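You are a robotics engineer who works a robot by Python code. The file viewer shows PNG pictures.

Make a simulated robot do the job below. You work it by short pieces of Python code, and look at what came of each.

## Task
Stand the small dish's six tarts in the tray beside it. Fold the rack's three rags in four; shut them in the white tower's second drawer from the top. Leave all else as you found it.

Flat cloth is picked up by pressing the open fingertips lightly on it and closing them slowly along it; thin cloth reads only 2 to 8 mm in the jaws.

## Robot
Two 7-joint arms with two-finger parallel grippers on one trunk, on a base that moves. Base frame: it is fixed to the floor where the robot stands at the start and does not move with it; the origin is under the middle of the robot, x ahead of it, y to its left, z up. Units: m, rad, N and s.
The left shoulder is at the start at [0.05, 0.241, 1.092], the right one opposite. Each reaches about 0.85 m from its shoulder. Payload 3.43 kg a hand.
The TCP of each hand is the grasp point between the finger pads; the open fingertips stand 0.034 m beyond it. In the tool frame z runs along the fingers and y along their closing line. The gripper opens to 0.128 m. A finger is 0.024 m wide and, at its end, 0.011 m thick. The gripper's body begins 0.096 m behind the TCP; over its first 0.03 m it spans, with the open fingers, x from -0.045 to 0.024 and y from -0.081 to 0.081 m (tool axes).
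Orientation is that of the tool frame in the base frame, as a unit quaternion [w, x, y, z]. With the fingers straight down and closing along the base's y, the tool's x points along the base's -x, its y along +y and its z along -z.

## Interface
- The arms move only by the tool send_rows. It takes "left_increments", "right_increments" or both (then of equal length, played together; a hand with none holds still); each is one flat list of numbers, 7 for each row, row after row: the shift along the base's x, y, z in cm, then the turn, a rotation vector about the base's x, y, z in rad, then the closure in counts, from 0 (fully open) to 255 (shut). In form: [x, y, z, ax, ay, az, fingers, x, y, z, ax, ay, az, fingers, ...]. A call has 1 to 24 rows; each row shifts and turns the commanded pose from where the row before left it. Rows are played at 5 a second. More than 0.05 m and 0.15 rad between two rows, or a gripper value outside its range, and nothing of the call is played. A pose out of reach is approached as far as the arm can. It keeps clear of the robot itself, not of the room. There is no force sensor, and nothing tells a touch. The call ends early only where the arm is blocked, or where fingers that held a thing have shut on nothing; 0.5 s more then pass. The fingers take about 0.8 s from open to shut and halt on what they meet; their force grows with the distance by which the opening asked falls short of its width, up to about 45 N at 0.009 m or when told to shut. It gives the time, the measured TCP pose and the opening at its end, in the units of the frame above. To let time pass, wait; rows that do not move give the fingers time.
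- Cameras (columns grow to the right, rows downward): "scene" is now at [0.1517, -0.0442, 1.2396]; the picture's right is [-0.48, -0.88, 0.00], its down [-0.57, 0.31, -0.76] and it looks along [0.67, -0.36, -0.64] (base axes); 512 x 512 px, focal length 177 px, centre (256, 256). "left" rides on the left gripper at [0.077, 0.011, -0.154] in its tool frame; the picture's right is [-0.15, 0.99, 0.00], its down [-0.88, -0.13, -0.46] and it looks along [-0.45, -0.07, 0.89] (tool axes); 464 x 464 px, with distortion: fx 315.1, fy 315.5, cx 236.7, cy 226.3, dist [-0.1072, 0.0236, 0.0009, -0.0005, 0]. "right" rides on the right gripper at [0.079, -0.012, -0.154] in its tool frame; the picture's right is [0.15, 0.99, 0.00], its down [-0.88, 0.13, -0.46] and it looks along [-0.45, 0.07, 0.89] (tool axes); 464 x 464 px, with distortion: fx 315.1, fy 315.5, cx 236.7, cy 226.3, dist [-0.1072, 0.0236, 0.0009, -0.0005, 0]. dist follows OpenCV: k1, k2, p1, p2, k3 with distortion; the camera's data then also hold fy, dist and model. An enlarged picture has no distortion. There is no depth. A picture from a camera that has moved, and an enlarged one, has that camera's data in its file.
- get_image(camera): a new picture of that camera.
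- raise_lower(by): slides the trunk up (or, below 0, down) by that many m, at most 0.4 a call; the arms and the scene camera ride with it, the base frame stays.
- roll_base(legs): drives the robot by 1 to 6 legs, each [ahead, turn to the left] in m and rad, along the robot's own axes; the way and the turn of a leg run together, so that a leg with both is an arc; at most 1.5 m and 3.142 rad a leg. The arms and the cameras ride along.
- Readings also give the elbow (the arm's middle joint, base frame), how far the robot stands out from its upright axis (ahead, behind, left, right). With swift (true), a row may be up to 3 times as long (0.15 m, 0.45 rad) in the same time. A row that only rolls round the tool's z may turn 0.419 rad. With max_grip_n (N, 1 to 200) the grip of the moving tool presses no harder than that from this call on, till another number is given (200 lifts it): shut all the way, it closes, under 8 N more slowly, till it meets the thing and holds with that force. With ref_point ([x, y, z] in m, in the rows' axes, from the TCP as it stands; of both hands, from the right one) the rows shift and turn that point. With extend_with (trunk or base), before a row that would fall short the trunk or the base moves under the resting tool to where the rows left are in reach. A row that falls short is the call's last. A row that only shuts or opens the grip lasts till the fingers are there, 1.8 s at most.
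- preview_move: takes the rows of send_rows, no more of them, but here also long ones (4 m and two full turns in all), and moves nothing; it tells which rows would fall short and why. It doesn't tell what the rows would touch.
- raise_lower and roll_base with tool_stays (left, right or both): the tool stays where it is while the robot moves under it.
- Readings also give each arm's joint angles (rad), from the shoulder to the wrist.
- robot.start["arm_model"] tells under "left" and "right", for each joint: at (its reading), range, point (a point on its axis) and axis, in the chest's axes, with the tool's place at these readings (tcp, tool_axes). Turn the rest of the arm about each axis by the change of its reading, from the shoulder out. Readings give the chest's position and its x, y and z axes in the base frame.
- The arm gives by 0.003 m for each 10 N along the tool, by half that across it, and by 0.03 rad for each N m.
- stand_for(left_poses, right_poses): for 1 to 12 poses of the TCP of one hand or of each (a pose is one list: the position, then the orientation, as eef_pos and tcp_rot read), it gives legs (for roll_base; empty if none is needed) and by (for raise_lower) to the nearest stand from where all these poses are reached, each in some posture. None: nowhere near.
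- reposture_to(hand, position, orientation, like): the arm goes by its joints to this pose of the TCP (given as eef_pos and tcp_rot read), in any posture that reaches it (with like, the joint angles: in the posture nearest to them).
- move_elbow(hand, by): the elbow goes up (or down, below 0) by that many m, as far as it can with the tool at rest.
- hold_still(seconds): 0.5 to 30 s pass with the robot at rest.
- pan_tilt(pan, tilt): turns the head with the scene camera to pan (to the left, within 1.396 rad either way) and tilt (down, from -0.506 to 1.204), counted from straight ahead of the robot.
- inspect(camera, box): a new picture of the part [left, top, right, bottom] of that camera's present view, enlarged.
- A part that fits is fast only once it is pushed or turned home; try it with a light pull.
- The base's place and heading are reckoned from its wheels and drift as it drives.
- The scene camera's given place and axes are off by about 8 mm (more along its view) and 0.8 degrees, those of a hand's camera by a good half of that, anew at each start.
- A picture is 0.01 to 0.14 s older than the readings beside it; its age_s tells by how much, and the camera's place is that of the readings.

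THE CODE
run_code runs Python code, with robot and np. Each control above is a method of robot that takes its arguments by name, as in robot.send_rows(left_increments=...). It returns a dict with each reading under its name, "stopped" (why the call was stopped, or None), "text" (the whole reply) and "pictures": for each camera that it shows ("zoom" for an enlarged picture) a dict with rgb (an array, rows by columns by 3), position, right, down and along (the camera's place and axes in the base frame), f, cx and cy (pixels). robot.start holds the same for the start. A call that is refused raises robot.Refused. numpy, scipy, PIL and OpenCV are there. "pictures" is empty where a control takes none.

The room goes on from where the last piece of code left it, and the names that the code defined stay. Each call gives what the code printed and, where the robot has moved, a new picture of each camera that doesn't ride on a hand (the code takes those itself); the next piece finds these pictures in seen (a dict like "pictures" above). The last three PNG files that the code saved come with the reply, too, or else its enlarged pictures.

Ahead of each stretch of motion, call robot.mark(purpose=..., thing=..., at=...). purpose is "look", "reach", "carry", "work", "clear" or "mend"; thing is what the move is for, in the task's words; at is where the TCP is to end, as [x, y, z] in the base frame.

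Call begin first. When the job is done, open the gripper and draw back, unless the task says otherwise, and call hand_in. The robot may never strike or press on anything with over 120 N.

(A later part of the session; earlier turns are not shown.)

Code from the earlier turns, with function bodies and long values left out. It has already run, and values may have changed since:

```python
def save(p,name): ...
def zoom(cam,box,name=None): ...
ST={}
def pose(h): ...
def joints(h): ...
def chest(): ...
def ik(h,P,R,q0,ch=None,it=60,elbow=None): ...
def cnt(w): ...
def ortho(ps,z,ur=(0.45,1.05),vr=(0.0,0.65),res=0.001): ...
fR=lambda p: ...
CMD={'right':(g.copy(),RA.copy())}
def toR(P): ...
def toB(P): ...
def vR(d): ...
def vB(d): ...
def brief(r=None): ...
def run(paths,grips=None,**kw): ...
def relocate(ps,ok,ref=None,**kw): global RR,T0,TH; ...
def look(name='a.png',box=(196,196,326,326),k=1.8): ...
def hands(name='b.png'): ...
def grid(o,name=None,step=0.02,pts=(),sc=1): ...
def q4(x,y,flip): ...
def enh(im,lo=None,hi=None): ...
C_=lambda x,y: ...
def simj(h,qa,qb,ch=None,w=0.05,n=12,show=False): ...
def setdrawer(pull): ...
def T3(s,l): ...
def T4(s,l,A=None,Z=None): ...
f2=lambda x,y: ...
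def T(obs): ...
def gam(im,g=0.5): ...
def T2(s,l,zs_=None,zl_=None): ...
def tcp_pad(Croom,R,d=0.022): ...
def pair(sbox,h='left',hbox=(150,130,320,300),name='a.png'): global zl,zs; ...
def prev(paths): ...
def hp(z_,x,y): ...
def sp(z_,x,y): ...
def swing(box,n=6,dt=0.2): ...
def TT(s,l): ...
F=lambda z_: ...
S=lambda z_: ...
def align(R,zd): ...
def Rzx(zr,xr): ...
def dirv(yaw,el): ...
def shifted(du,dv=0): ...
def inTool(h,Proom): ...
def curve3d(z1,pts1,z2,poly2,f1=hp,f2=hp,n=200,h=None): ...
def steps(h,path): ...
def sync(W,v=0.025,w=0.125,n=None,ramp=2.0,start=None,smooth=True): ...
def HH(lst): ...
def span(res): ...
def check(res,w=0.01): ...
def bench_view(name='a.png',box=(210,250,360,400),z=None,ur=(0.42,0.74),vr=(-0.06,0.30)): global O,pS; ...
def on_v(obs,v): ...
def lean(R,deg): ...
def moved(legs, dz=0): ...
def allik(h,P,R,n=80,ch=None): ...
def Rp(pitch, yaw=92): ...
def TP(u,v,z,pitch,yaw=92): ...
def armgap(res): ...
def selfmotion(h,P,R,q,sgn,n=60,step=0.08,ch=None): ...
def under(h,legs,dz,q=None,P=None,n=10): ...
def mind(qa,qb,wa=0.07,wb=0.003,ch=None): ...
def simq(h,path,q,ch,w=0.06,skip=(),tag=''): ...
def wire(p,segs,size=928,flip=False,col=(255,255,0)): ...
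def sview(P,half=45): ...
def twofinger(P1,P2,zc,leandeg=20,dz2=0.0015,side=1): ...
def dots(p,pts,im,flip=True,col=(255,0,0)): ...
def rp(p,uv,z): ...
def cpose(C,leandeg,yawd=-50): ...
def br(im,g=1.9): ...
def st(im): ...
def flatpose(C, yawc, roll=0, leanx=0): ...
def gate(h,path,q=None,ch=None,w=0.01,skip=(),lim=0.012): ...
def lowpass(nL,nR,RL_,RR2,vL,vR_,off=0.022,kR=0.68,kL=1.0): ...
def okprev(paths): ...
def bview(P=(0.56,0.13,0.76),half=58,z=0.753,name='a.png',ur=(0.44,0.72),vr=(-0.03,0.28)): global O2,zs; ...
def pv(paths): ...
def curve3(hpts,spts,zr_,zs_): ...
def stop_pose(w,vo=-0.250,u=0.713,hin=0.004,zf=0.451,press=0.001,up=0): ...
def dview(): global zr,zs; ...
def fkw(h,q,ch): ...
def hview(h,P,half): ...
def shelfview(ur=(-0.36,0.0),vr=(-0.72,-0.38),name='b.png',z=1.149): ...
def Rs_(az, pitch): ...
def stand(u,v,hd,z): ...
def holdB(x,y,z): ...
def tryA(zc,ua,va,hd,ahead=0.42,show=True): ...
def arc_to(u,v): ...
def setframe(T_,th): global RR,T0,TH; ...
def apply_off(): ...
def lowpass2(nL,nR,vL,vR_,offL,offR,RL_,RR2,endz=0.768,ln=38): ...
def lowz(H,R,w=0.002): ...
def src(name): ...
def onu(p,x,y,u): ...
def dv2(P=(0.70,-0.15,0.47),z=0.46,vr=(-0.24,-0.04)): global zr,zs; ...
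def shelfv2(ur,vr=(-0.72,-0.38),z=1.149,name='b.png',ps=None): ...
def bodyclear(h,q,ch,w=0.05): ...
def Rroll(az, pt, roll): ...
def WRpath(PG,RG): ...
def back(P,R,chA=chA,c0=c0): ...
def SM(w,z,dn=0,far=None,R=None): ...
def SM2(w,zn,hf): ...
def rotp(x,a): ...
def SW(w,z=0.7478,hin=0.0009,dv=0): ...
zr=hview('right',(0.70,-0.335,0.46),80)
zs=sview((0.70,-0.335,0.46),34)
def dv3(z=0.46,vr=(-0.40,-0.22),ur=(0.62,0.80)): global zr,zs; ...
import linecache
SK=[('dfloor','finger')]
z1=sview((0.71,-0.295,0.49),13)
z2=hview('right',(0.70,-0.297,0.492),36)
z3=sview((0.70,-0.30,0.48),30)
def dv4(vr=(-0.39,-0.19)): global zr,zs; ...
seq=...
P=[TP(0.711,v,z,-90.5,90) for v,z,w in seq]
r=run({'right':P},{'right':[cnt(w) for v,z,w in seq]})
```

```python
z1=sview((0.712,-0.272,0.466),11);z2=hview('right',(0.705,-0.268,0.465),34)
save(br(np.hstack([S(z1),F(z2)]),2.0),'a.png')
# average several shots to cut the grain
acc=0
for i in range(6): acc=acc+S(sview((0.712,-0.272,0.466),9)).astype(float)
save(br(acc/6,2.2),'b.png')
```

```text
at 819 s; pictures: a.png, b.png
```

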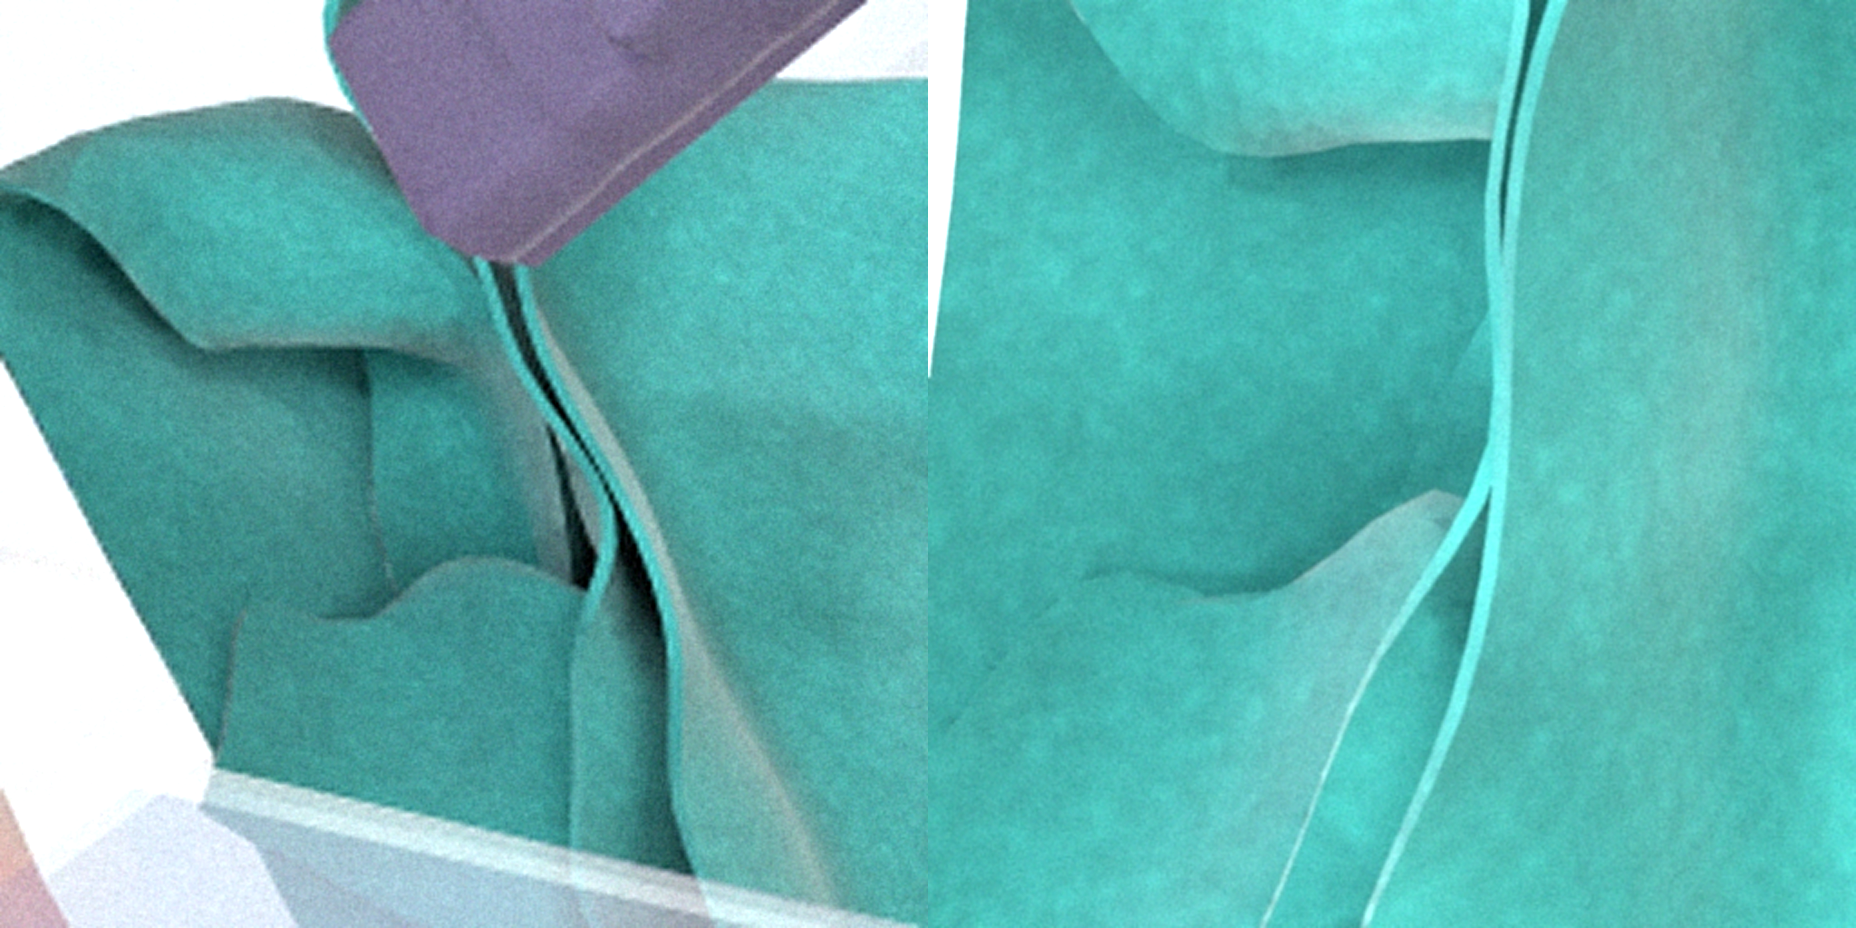

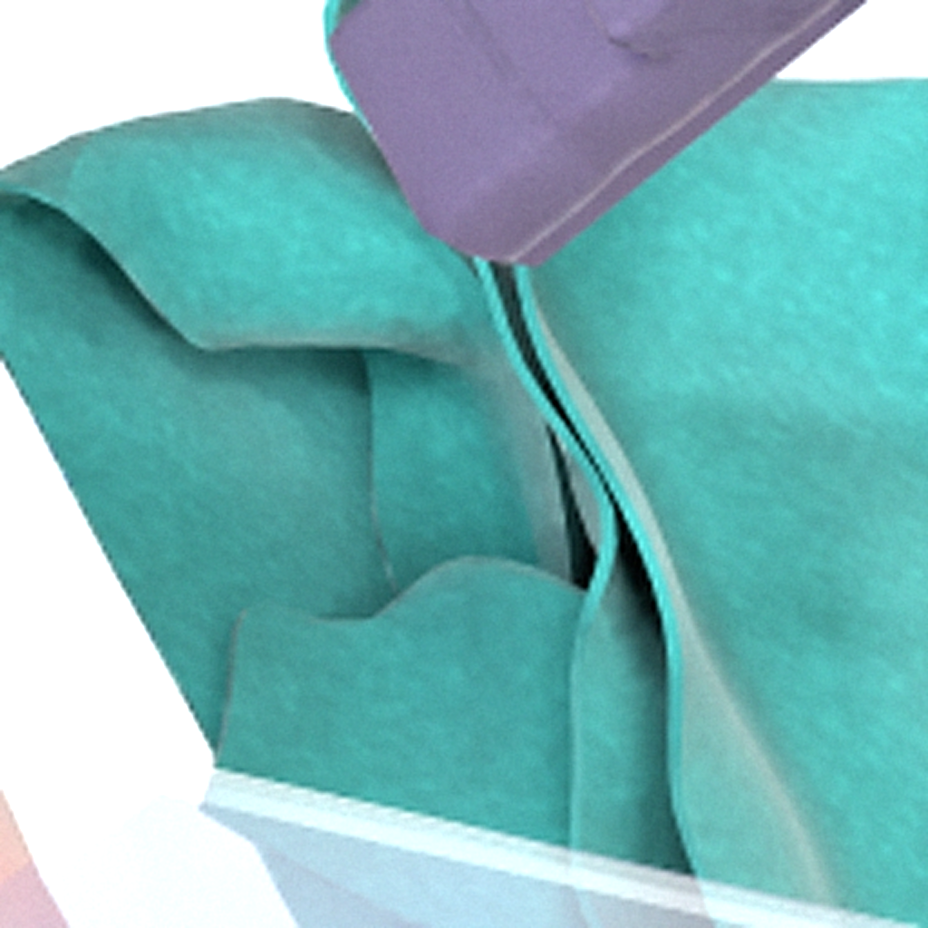

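```python
print(src('curve3'));print(src('sp'));print(src('hp'));print(src('T'))
zs=sview((0.705,-0.275,0.466),20);zr=hview('right',(0.705,-0.275,0.465),62)
save(br(np.hstack([S(zs),F(zr)]),1.7),'a.png')
```

```text
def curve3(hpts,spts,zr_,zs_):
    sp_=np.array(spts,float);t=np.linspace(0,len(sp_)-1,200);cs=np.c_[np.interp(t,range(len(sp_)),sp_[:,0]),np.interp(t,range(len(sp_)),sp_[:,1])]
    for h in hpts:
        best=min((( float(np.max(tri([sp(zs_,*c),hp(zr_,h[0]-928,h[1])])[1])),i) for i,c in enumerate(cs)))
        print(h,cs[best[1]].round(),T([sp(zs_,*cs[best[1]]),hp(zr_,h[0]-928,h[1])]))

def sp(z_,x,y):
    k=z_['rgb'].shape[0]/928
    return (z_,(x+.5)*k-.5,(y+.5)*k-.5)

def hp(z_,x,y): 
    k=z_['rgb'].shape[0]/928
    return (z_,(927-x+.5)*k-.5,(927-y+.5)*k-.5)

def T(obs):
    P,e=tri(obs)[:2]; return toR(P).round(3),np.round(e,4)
at 819 s; pictures: a.png
```

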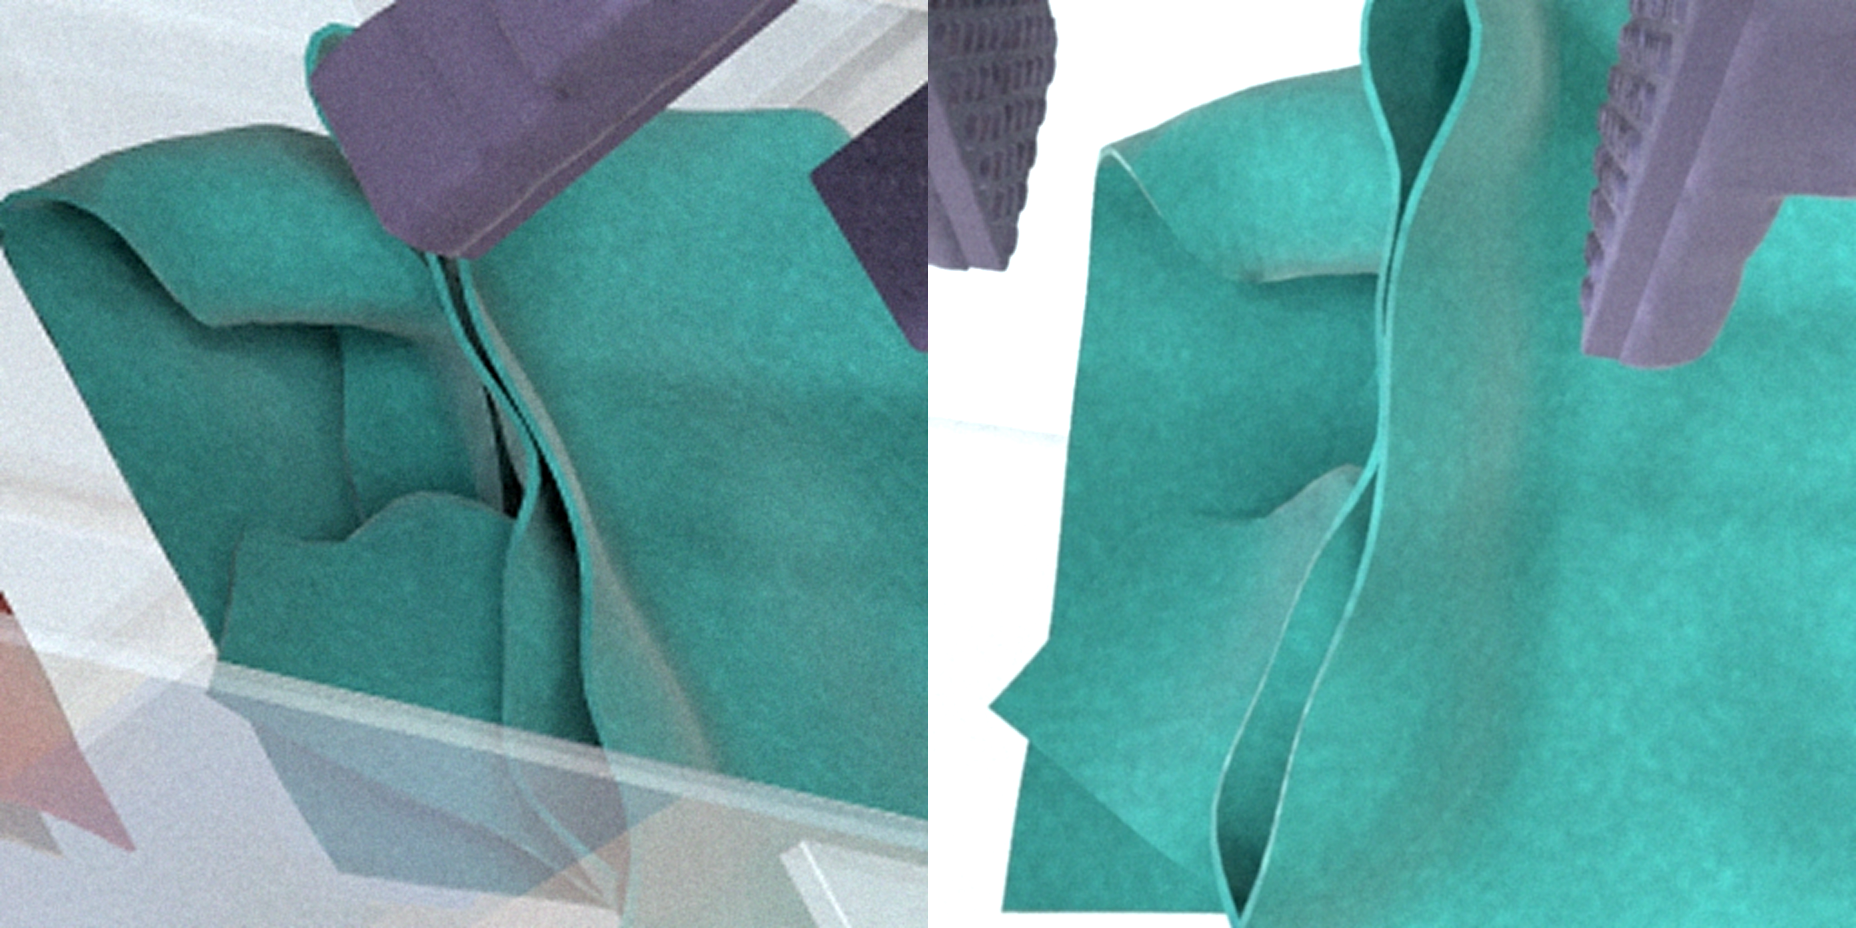

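```python
print('L4');curve3([(1400,250),(1388,340),(1384,440),(1368,570),(1320,670),(1285,780)],[(464,258),(470,305),(505,380),(545,450),(583,545),(586,690),(610,760),(628,830)],zr,zs)
print('L3');curve3([(1385,260),(1378,330),(1378,440),(1335,525),(1280,640),(1216,810)],[(430,255),(450,310),(480,370),(520,420),(535,470),(510,550),(503,680),(512,780),(560,840)],zr,zs)
for nm,a,b in [('L1 corner',(341,872),(1002,911)),('L2 corner',(208,690),(989,707)),('L2 near ridge top',(420,492),(1345,465)),('L2 far ridge tip',(213,325),(1222,272)),('L2 near dip',(345,540),(1262,517)),('low tube',(5,205),(1105,150))]:
    print(nm,T([sp(zs,*a),hp(zr,b[0]-928,b[1])]))
# L2's cross ridge: scene ray cut with the plane v=const
for v_ in (-0.275,-0.28,-0.285):
    o=toR(zs['position']);k=zs['rgb'].shape[0]/928
    d=vR(np.array(zs['along'])+np.array(zs['right'])*((497*k-zs['cx'])/zs['f'])+np.array(zs['down'])*((450*k-zs['cy'])/zs['f']))
    print(v_,(o+d*(v_-o[1])/d[1]).round(3))
```

```text
L4
(1400, 250) [469. 301.] (array([ 0.723, -0.274,  0.483]), array([0., 0.]))
(1388, 340) [504. 378.] (array([ 0.713, -0.274,  0.482]), array([0., 0.]))
(1384, 440) [550. 462.] (array([ 0.702, -0.275,  0.481]), array([0., 0.]))
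(1368, 570) [584. 577.] (array([ 0.689, -0.275,  0.476]), array([0., 0.]))
(1320, 670) [585. 664.] (array([ 0.678, -0.272,  0.473]), array([0.0001, 0.0001]))
(1285, 780) [608. 754.] (array([ 0.667, -0.269,  0.471]), array([0., 0.]))
L3
(1385, 260) [450. 310.] (array([ 0.722, -0.272,  0.481]), array([0., 0.]))
(1378, 330) [480. 371.] (array([ 0.714, -0.273,  0.48 ]), array([0., 0.]))
(1378, 440) [533. 465.] (array([ 0.702, -0.274,  0.479]), array([0., 0.]))
(1335, 525) [512. 542.] (array([ 0.694, -0.271,  0.472]), array([0.0001, 0.0001]))
(1280, 640) [505. 642.] (array([ 0.682, -0.267,  0.467]), array([0., 0.]))
(1216, 810) [521. 792.] (array([ 0.664, -0.262,  0.462]), array([0., 0.]))
L1 corner (array([ 0.652, -0.24 ,  0.452]), array([0.0006, 0.0006]))
L2 corner (array([ 0.673, -0.234,  0.451]), array([0.0009, 0.0009]))
L2 near ridge top (array([ 0.704, -0.271,  0.46 ]), array([0.0007, 0.0007]))
L2 far ridge tip (array([ 0.725, -0.253,  0.459]), array([0.0002, 0.0002]))
L2 near dip (array([ 0.699, -0.262,  0.453]), array([0.0007, 0.0007]))
low tube (array([ 0.742, -0.235,  0.453]), array([0.0001, 0.0001]))
-0.275 [ 0.707 -0.275  0.473]
-0.28 [ 0.71  -0.28   0.466]
-0.285 [ 0.714 -0.285  0.46 ]
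at 819 s; pictures: none, as the robot has not moved
```

```python
robot.mark(purpose='mend',thing='teal rag: lay the upper half level with the lower',at=[float(x) for x in TP(0.715,-0.281,0.4715,-90.5,90)[0]])
P=sync({'right':[TP(0.714,-0.277,0.495,-90.5,90),TP(0.715,-0.279,0.4715,-90.5,90)]},v=0.012,w=0.05)
gate('right',P['right'],w=0.05,skip=SK,lim=0.012)
r=run(P,{'right':cnt(0.028)},max_grip_n=20);print(r['stopped'],ST['right_width'])
zs=sview((0.705,-0.275,0.466),20);zr=hview('right',(0.705,-0.275,0.465),75)
save(br(np.hstack([S(zs),F(zr)]),1.7),'a.png')
```

```text
right err 0.0 q [ 0.68  1.29 -1.22  0.96  1.68 -1.02 -0.05] [('dfront', 'r.cam', 0.041), ('tophandle', 'r.wrist', 0.042), ('dhandle', 'r.cam', 0.046)]
None 0.0274
at 821 s; pictures: scene, a.png
```

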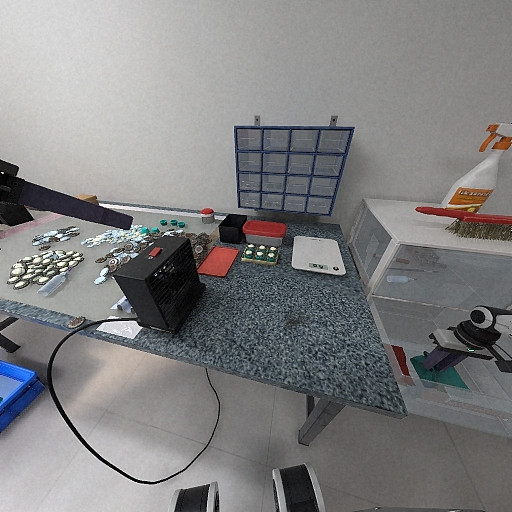

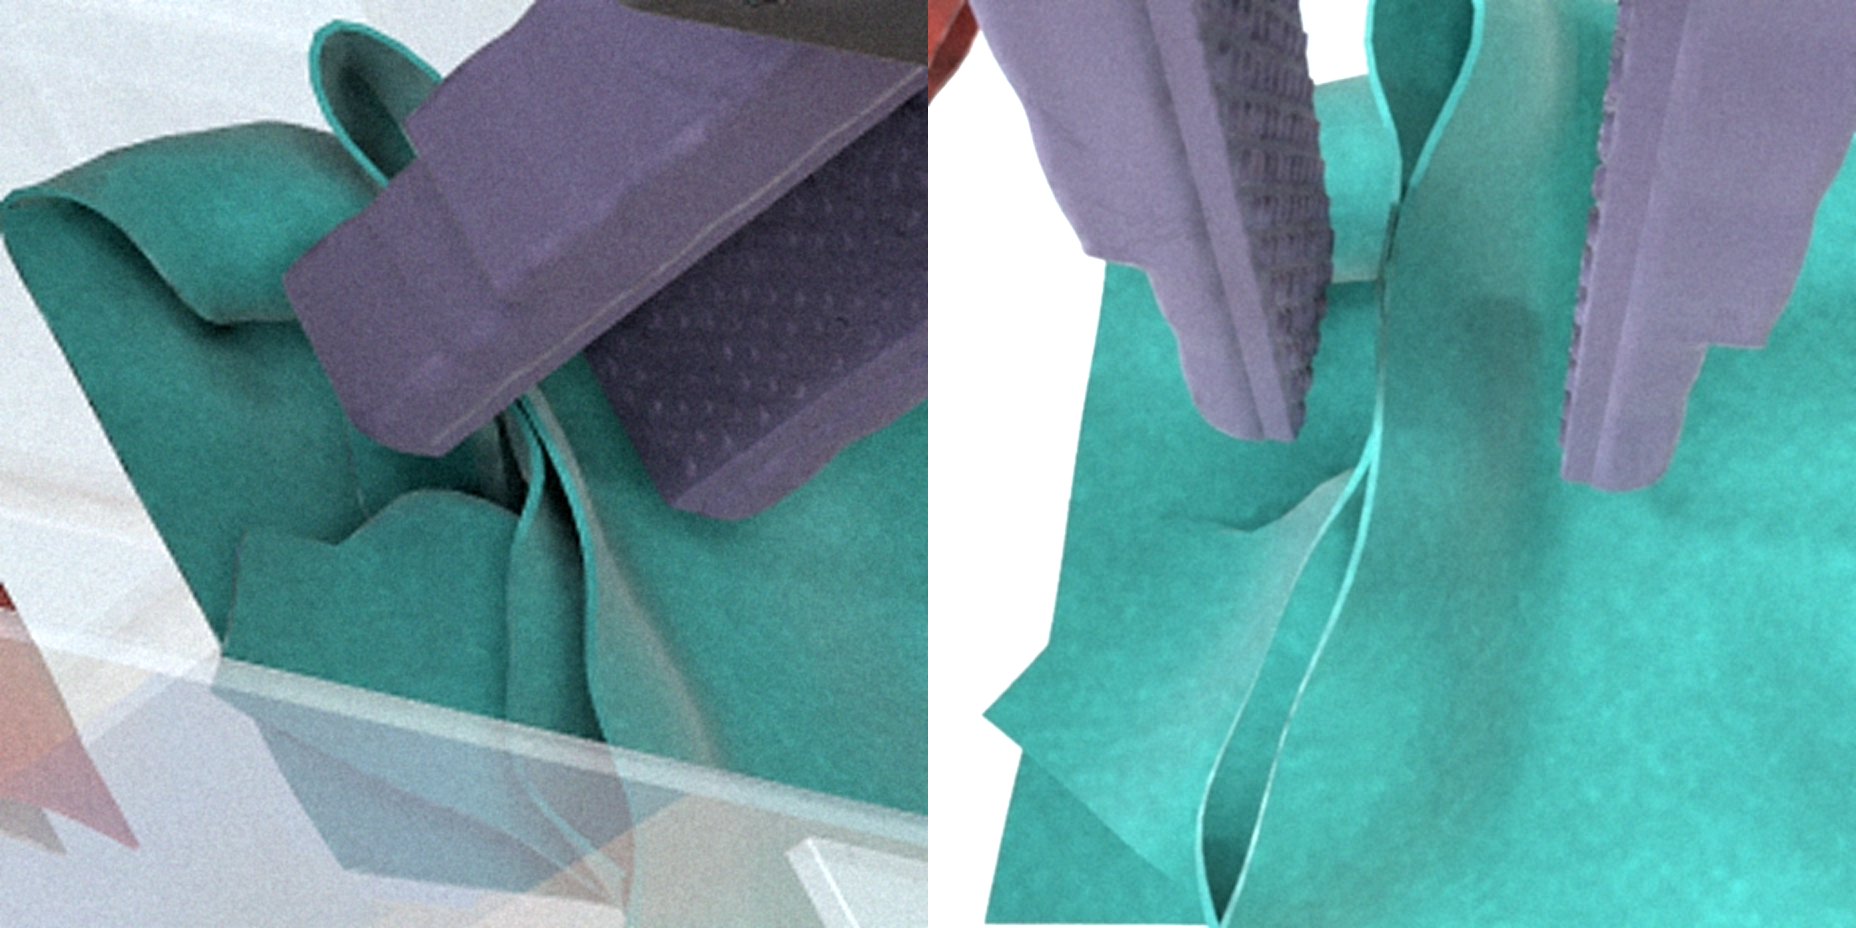

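```python
ws=[0.021,0.014,0.007,0,0,0]
P=[TP(0.715,v,0.4715,-90.5,90) for v in (-0.280,-0.2805,-0.281,-0.281,-0.281,-0.281)]
r=run({'right':P},{'right':[cnt(w) for w in ws]},max_grip_n=20);print(r['stopped'],ST['right_width'])
za=hview('right',(0.705,-0.275,0.465),75)
if ST['right_width']>0.0012:
    P=sync({'right':[TP(0.715,-0.286,0.497,-90.5,90)]},v=0.007,w=0.05)
    r=run(P);print(r['stopped'],ST['right_width'])
dv4();save(br(F(za),1.6),'c.png')
```

```text
None 0.0032
None 0.0032
at 825 s; pictures: scene, a.png, b.png, c.png
```

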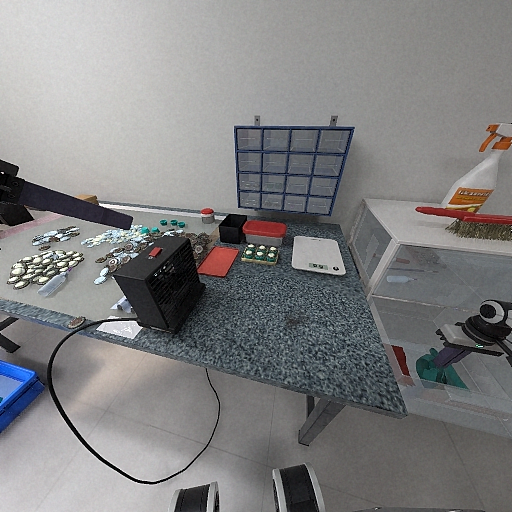

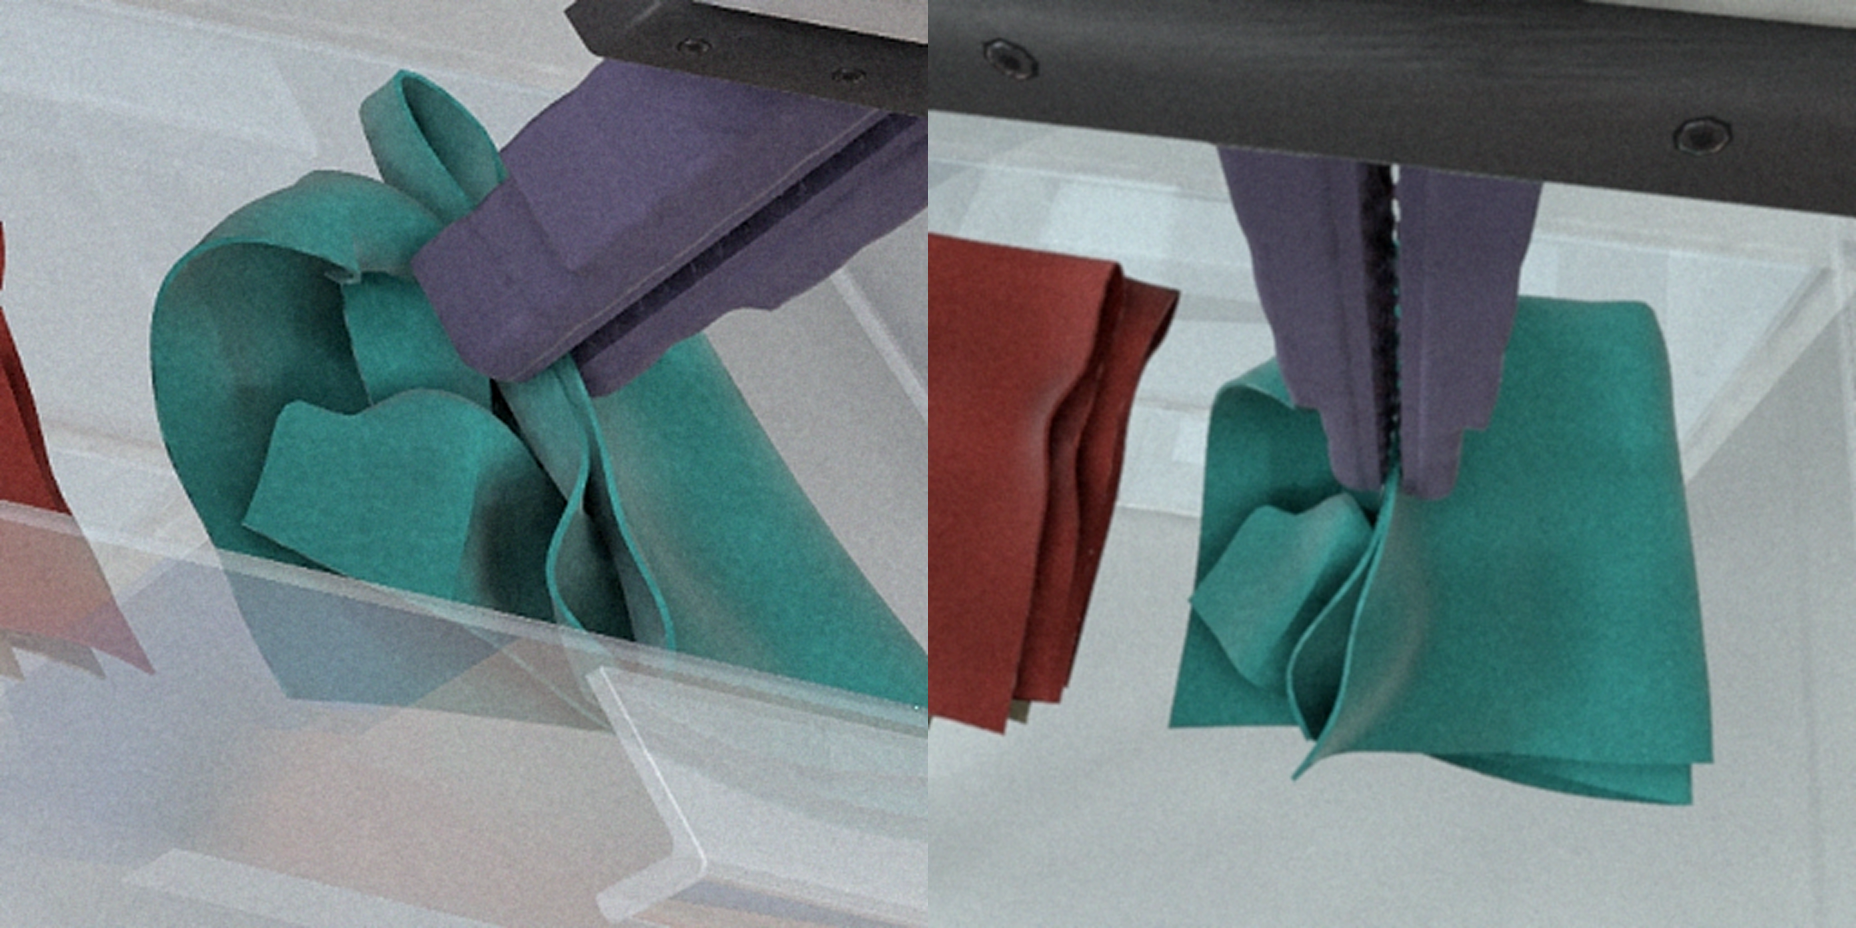

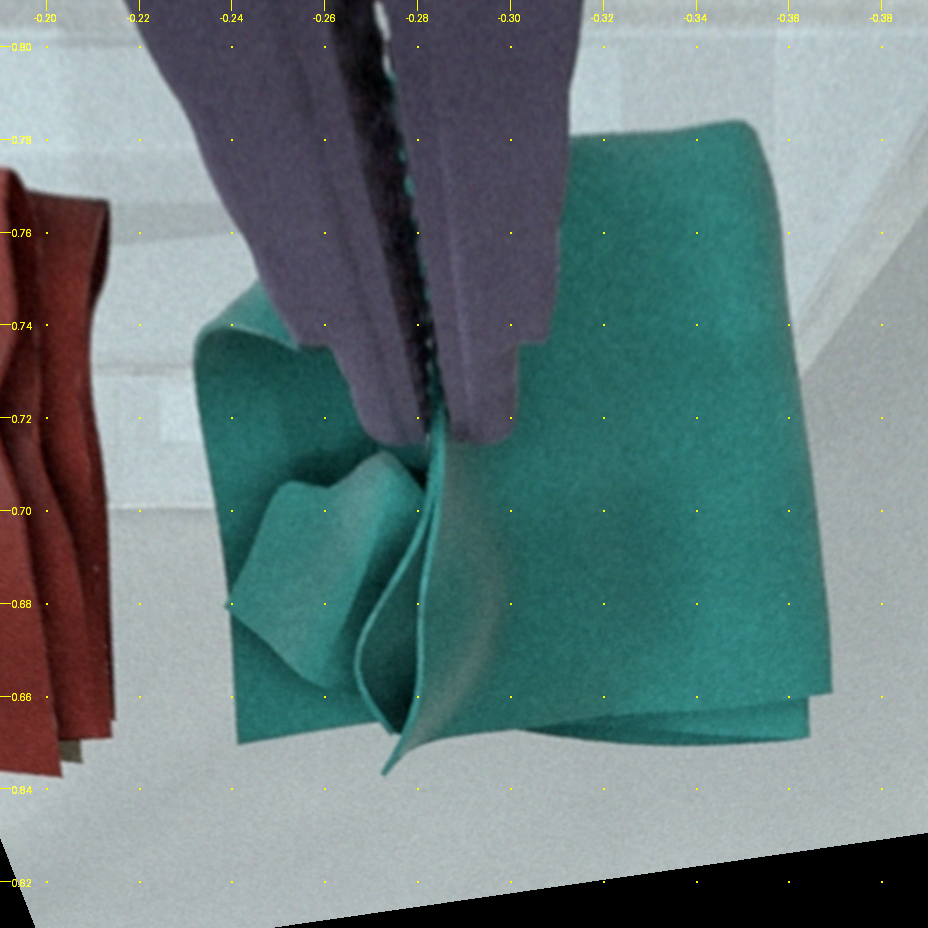

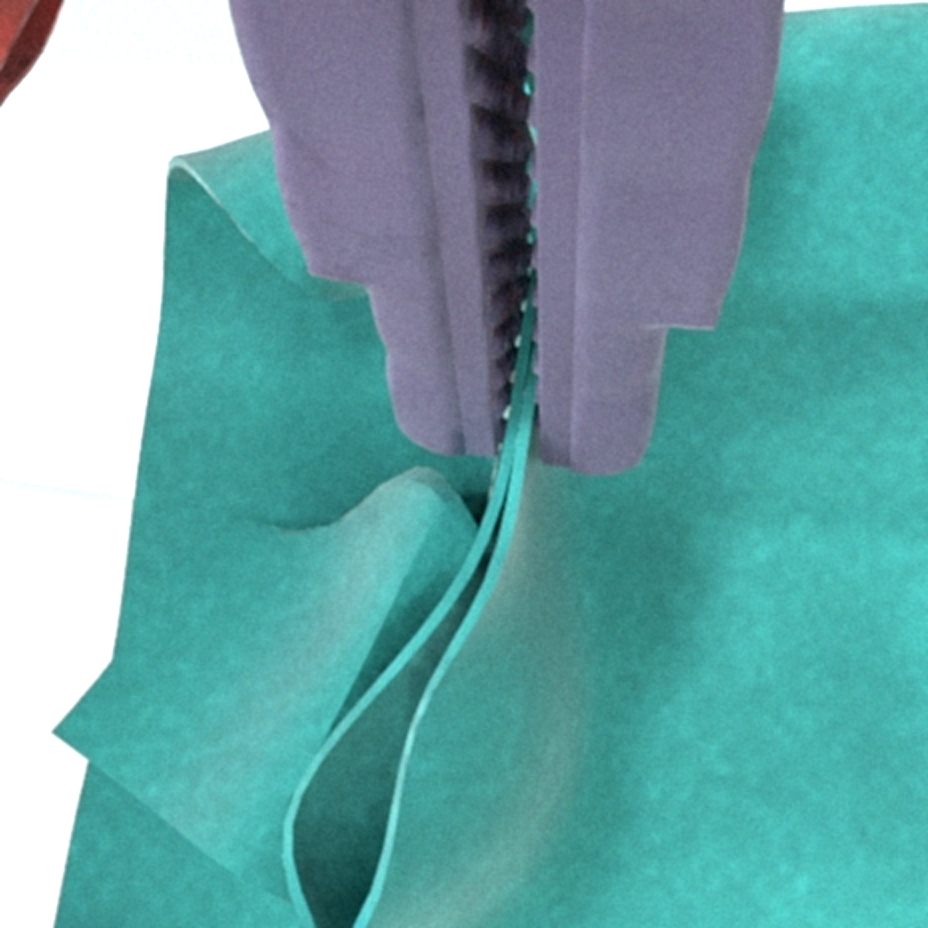

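```python
import re
ks=sorted([k for k in linecache.cache if k.startswith('code') and k[4:].isdigit()],key=lambda k:int(k[4:]))
print(ks[0],ks[-1],len(ks))
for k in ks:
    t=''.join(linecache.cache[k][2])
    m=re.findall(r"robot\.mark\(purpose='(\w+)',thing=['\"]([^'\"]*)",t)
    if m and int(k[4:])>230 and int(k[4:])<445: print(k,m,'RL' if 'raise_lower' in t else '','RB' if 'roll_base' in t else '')
```

```text
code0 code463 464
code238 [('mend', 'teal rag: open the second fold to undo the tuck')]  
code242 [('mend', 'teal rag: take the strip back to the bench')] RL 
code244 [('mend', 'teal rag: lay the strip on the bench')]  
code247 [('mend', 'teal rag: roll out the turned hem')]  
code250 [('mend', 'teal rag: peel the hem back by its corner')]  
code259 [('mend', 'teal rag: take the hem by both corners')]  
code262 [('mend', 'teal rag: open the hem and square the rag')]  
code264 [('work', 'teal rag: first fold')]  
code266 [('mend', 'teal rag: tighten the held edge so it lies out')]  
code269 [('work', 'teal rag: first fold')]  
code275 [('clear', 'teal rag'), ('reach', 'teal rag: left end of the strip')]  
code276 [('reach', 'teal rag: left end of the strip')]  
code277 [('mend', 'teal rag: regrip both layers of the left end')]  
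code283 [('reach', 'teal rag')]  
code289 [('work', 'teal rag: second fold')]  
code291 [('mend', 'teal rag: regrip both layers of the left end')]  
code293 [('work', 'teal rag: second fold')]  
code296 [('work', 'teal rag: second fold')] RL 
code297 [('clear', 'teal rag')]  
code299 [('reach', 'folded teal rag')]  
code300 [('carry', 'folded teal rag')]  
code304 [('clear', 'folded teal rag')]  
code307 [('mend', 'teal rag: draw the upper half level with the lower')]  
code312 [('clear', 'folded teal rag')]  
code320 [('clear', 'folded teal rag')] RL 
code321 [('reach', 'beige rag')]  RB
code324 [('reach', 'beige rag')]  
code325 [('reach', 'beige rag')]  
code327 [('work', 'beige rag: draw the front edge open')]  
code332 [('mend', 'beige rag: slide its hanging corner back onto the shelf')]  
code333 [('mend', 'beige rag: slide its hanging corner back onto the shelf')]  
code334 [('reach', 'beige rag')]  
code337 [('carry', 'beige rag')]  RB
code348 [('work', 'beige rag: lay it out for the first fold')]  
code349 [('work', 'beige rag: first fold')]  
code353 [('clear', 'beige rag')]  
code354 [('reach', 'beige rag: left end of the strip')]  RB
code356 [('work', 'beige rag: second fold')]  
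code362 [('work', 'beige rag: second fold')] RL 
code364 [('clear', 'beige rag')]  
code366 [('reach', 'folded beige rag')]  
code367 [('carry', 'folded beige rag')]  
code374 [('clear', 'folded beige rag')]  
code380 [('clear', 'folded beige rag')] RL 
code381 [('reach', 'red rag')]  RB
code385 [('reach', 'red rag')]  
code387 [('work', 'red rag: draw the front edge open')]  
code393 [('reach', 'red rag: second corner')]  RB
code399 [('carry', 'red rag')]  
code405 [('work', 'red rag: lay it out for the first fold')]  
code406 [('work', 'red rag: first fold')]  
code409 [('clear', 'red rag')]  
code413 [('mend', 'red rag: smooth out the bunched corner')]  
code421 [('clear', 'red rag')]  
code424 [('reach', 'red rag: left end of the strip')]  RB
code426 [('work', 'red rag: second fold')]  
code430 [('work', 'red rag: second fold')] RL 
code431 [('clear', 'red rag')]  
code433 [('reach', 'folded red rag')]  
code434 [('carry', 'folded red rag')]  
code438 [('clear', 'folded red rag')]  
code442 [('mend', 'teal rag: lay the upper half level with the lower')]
at 825 s; pictures: none, as the robot has not moved
```

```python
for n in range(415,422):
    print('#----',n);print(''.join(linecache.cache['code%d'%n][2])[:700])
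print(src('simq'))
Wt=[TP(0.715,-0.281,0.474,-90.5,90),TP(0.714,-0.277,0.505,-90.5,88),TP(0.708,-0.255,0.51,-90,30),TP(0.706,-0.249,0.48,-90,4),TP(0.706,-0.249,0.451,-90,4),TP(0.712,-0.249,0.451,-90,4)]
rr=sync({'right':Wt},v=0.015,w=0.14)
simq('right',rr['right'],joints('right'),chest(),0.05,skip=SK);simq('right',rr['right'][-2:],ik('right',*rr['right'][-2],[0.7,1.3,-1.2,1.0,1.7,-1.0,-1.5],chest())[0],chest(),0.11,skip=SK)
print([j['range'] for j in robot.start['arm_model']['right']['joints']] if 'joints' in robot.start['arm_model']['right'] else robot.start['arm_model']['right'].keys())
```

```text
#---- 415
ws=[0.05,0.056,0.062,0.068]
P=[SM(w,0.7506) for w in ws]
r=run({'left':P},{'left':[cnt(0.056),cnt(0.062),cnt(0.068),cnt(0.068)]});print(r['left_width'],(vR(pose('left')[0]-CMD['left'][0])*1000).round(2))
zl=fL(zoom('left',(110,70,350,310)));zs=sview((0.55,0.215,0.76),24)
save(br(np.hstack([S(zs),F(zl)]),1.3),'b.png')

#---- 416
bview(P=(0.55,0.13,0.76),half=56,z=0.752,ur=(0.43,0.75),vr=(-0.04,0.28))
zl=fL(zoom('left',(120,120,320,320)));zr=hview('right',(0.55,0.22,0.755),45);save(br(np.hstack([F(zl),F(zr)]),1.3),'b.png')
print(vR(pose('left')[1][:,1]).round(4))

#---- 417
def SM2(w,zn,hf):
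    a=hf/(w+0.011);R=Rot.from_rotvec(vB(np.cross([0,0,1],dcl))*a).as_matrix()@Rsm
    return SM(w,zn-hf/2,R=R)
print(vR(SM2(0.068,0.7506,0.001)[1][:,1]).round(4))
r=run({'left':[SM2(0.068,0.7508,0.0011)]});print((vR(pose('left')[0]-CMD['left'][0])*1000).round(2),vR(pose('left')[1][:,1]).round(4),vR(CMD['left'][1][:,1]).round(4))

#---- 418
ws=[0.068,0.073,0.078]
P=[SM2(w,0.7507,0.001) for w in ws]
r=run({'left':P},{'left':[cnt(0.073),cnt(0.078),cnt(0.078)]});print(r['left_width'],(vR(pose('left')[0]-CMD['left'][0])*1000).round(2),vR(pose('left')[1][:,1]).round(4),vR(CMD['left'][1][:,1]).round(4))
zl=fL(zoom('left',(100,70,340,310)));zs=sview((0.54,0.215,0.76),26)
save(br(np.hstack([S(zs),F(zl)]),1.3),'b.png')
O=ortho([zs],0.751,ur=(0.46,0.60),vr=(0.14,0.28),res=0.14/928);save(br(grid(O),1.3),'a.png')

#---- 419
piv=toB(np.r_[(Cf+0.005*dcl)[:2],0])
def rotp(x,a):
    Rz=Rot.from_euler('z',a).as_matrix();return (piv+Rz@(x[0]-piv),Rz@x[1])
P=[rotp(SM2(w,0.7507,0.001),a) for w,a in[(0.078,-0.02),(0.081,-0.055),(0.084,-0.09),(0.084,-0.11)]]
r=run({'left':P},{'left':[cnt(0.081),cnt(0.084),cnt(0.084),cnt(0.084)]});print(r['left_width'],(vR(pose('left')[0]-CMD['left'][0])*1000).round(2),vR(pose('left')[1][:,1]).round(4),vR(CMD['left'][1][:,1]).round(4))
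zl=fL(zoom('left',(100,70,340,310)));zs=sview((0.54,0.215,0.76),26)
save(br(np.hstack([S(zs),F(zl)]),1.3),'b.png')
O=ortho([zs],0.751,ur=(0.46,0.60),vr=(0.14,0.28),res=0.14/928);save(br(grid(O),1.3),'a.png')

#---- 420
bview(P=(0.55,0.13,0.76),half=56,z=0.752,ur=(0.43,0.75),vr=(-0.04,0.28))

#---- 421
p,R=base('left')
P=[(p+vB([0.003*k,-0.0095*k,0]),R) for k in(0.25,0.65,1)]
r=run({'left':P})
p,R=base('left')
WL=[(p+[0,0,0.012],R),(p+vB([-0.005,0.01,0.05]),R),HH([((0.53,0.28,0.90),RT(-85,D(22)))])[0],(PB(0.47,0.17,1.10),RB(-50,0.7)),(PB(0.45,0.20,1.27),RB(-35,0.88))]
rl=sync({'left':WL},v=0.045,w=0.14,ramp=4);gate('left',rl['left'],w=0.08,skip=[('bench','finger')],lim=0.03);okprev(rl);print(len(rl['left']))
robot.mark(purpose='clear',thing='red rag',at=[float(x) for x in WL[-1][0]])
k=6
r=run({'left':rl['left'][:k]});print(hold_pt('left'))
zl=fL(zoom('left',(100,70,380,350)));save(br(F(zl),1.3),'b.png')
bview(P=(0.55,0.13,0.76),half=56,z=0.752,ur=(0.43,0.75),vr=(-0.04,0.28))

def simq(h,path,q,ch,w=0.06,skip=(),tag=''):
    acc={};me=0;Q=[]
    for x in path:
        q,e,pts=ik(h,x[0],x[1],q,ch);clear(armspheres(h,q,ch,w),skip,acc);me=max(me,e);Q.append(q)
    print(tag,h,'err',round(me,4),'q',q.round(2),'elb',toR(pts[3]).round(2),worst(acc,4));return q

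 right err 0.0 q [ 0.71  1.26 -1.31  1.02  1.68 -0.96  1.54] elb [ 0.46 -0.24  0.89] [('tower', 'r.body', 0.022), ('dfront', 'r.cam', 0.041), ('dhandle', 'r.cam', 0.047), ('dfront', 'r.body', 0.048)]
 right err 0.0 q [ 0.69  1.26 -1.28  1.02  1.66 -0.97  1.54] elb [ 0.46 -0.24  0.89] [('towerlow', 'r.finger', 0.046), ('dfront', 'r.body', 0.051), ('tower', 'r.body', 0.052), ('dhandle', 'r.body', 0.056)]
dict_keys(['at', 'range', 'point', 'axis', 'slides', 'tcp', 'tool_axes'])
at 825 s; pictures: none, as the robot has not moved
```

```python
P1=sync({'right':[TP(0.715,-0.279,0.475,-90.5,90)]},v=0.007,w=0.05)['right']
Wt=[TP(0.715,-0.276,0.480,-90.5,90),TP(0.714,-0.271,0.503,-90.5,86),TP(0.709,-0.255,0.512,-90,40),TP(0.706,-0.249,0.50,-90,8),TP(0.706,-0.249,0.482,-90,4)]
rr=sync({'right':Wt},v=0.012,w=0.14,start={'right':P1[-1]})
gate('right',P1+rr['right'],w=0.05,skip=SK,lim=0.015);okprev({'right':(P1+rr['right'])[:24]})
print(len(P1),len(rr['right']))
r=run({'right':P1+[P1[-1]]*2},{'right':[255]*len(P1)+[cnt(0.02),cnt(0.034)]});print(r['stopped'],ST['right_width'])
n=len(rr['right'])
r=run(rr,{'right':[cnt(0.04)]*4+[cnt(0.05)]*(n-4)});print(r['stopped'],ST['right_width'],joints('right').round(2))
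def dv5(z=0.453,ur=(0.625,0.795),vr=(-0.38,-0.21)):
    global zs,zr
    zs=sview((0.705,-0.28,0.465),26);zr=hview('right',(0.705,-0.275,0.455),125)
    save(br(np.hstack([S(zs),F(zr)]),1.4),'a.png')
    O1=ortho([zr],z,ur=ur,vr=vr,res=(vr[1]-vr[0])/928);save(br(grid(O1),1.4),'b.png')
dv5()
```

```text
right err 0.0 q [ 0.73  1.36 -1.3   1.15  1.66 -1.    1.6 ] [('tower', 'r.body', 0.022), ('dfront', 'r.cam', 0.041), ('dhandle', 'r.cam', 0.047)]
every row is in reach
5 16
None 0.0343
None 0.0503 [ 0.74  1.36 -1.31  1.15  1.66 -1.    1.6 ]
at 830 s; pictures: scene, a.png, b.png
```

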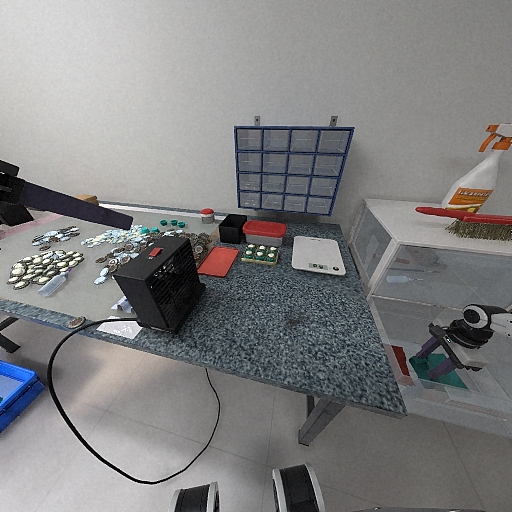

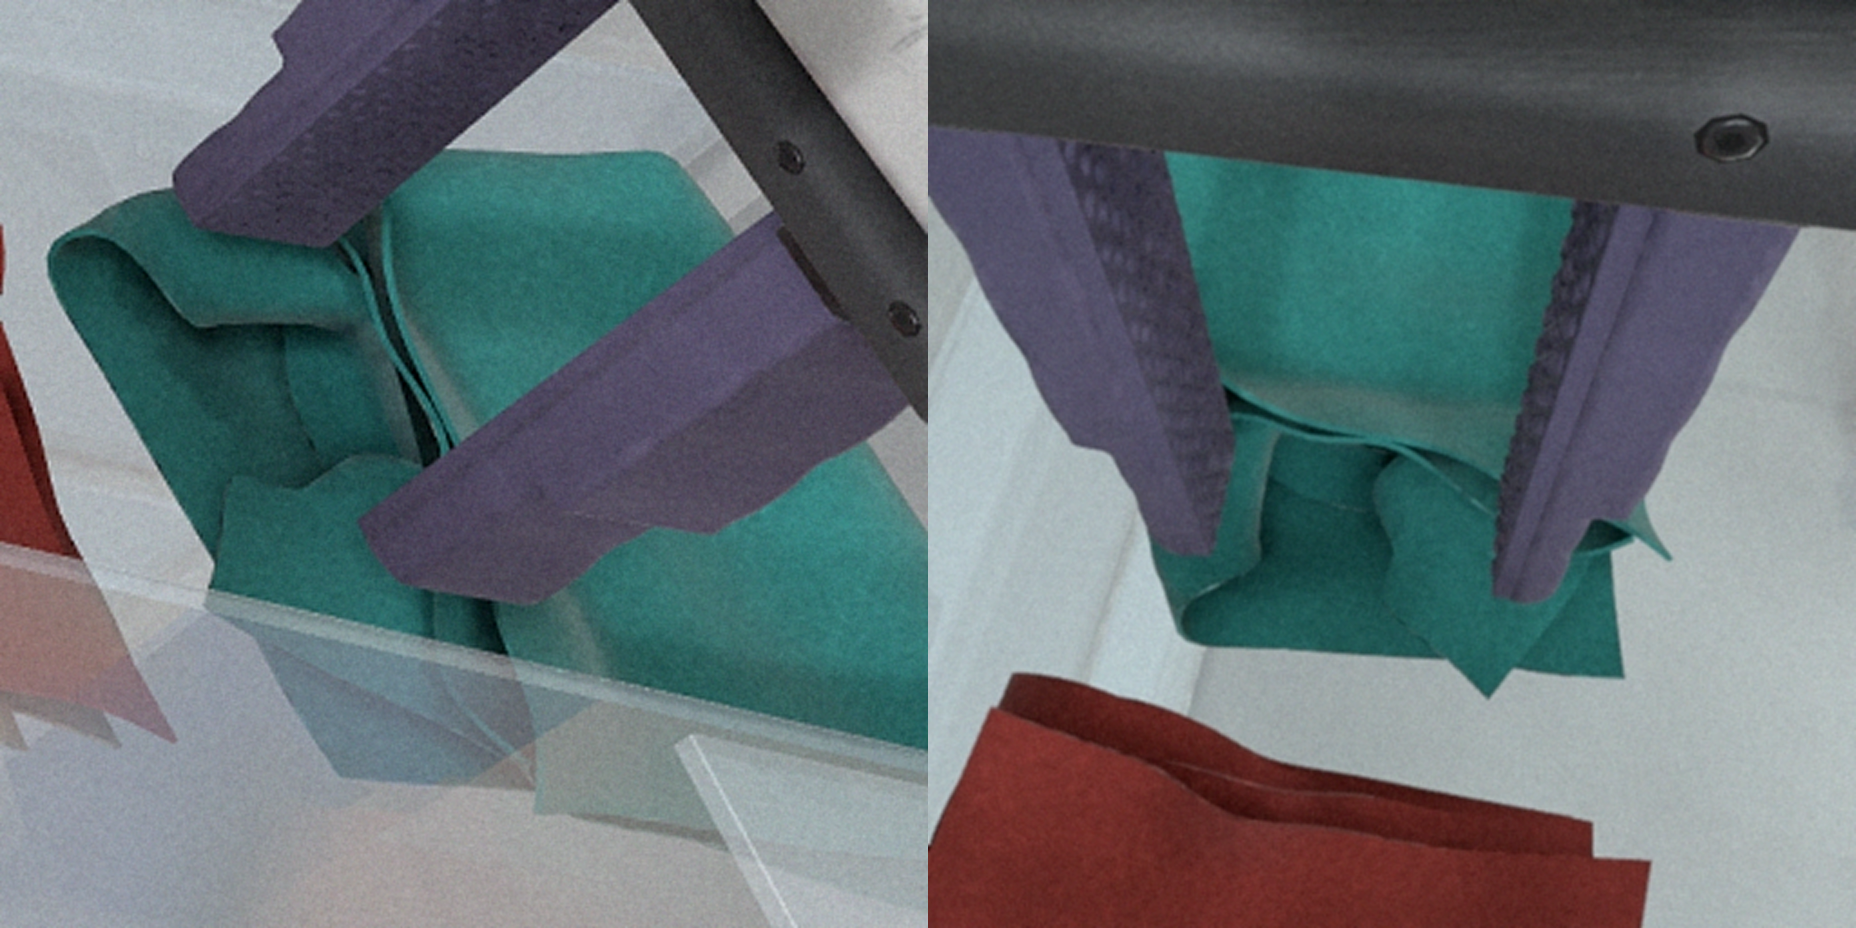

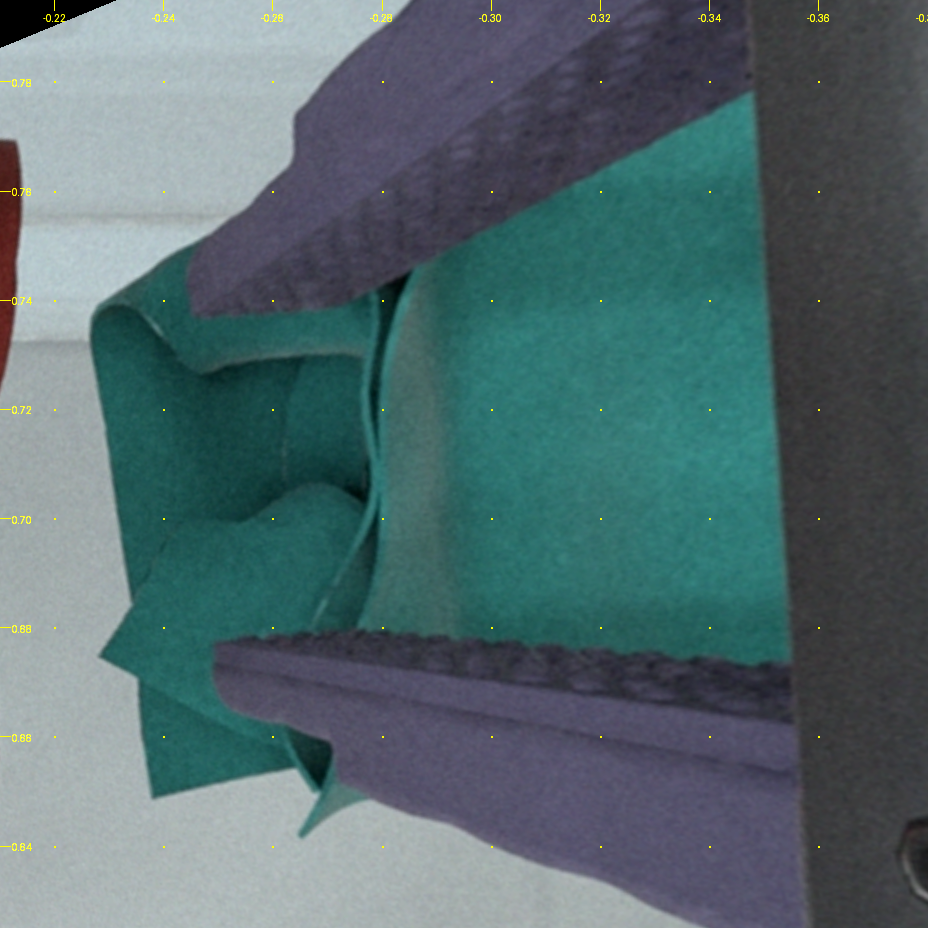

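```python
P=sync({'right':[TP(0.7095,-0.2455,0.465,-90,0),TP(0.7095,-0.2455,0.451,-90,0)]},v=0.007,w=0.05,ramp=2)
gate('right',P['right'],w=0.054,skip=SK,lim=0.015)
robot.mark(purpose='mend',thing='teal rag: smooth out the pleat in its lower half',at=[float(x) for x in TP(0.7095,-0.2455,0.451,-90,0)[0]])
r=run(P,{'right':cnt(0.054)})
def dfl():
    print(ST['right_width'],(vR(pose('right')[0]-CMD['right'][0])*1000).round(2),vR(pose('right')[1][:,1]).round(4),vR(CMD['right'][1][:,1]).round(4))
dfl();dv5()
```

```text
right err 0.0 q [ 0.71  1.27 -1.32  1.04  1.67 -0.95  1.63] [('tower', 'r.body', 0.036), ('dfront', 'r.body', 0.05), ('dhandle', 'r.body', 0.055)]
0.0542 [-0.68 -0.35  0.5 ] [ 1.     -0.0012 -0.0012] [ 1. -0.  0.]
at 832 s; pictures: scene, a.png, b.png
```

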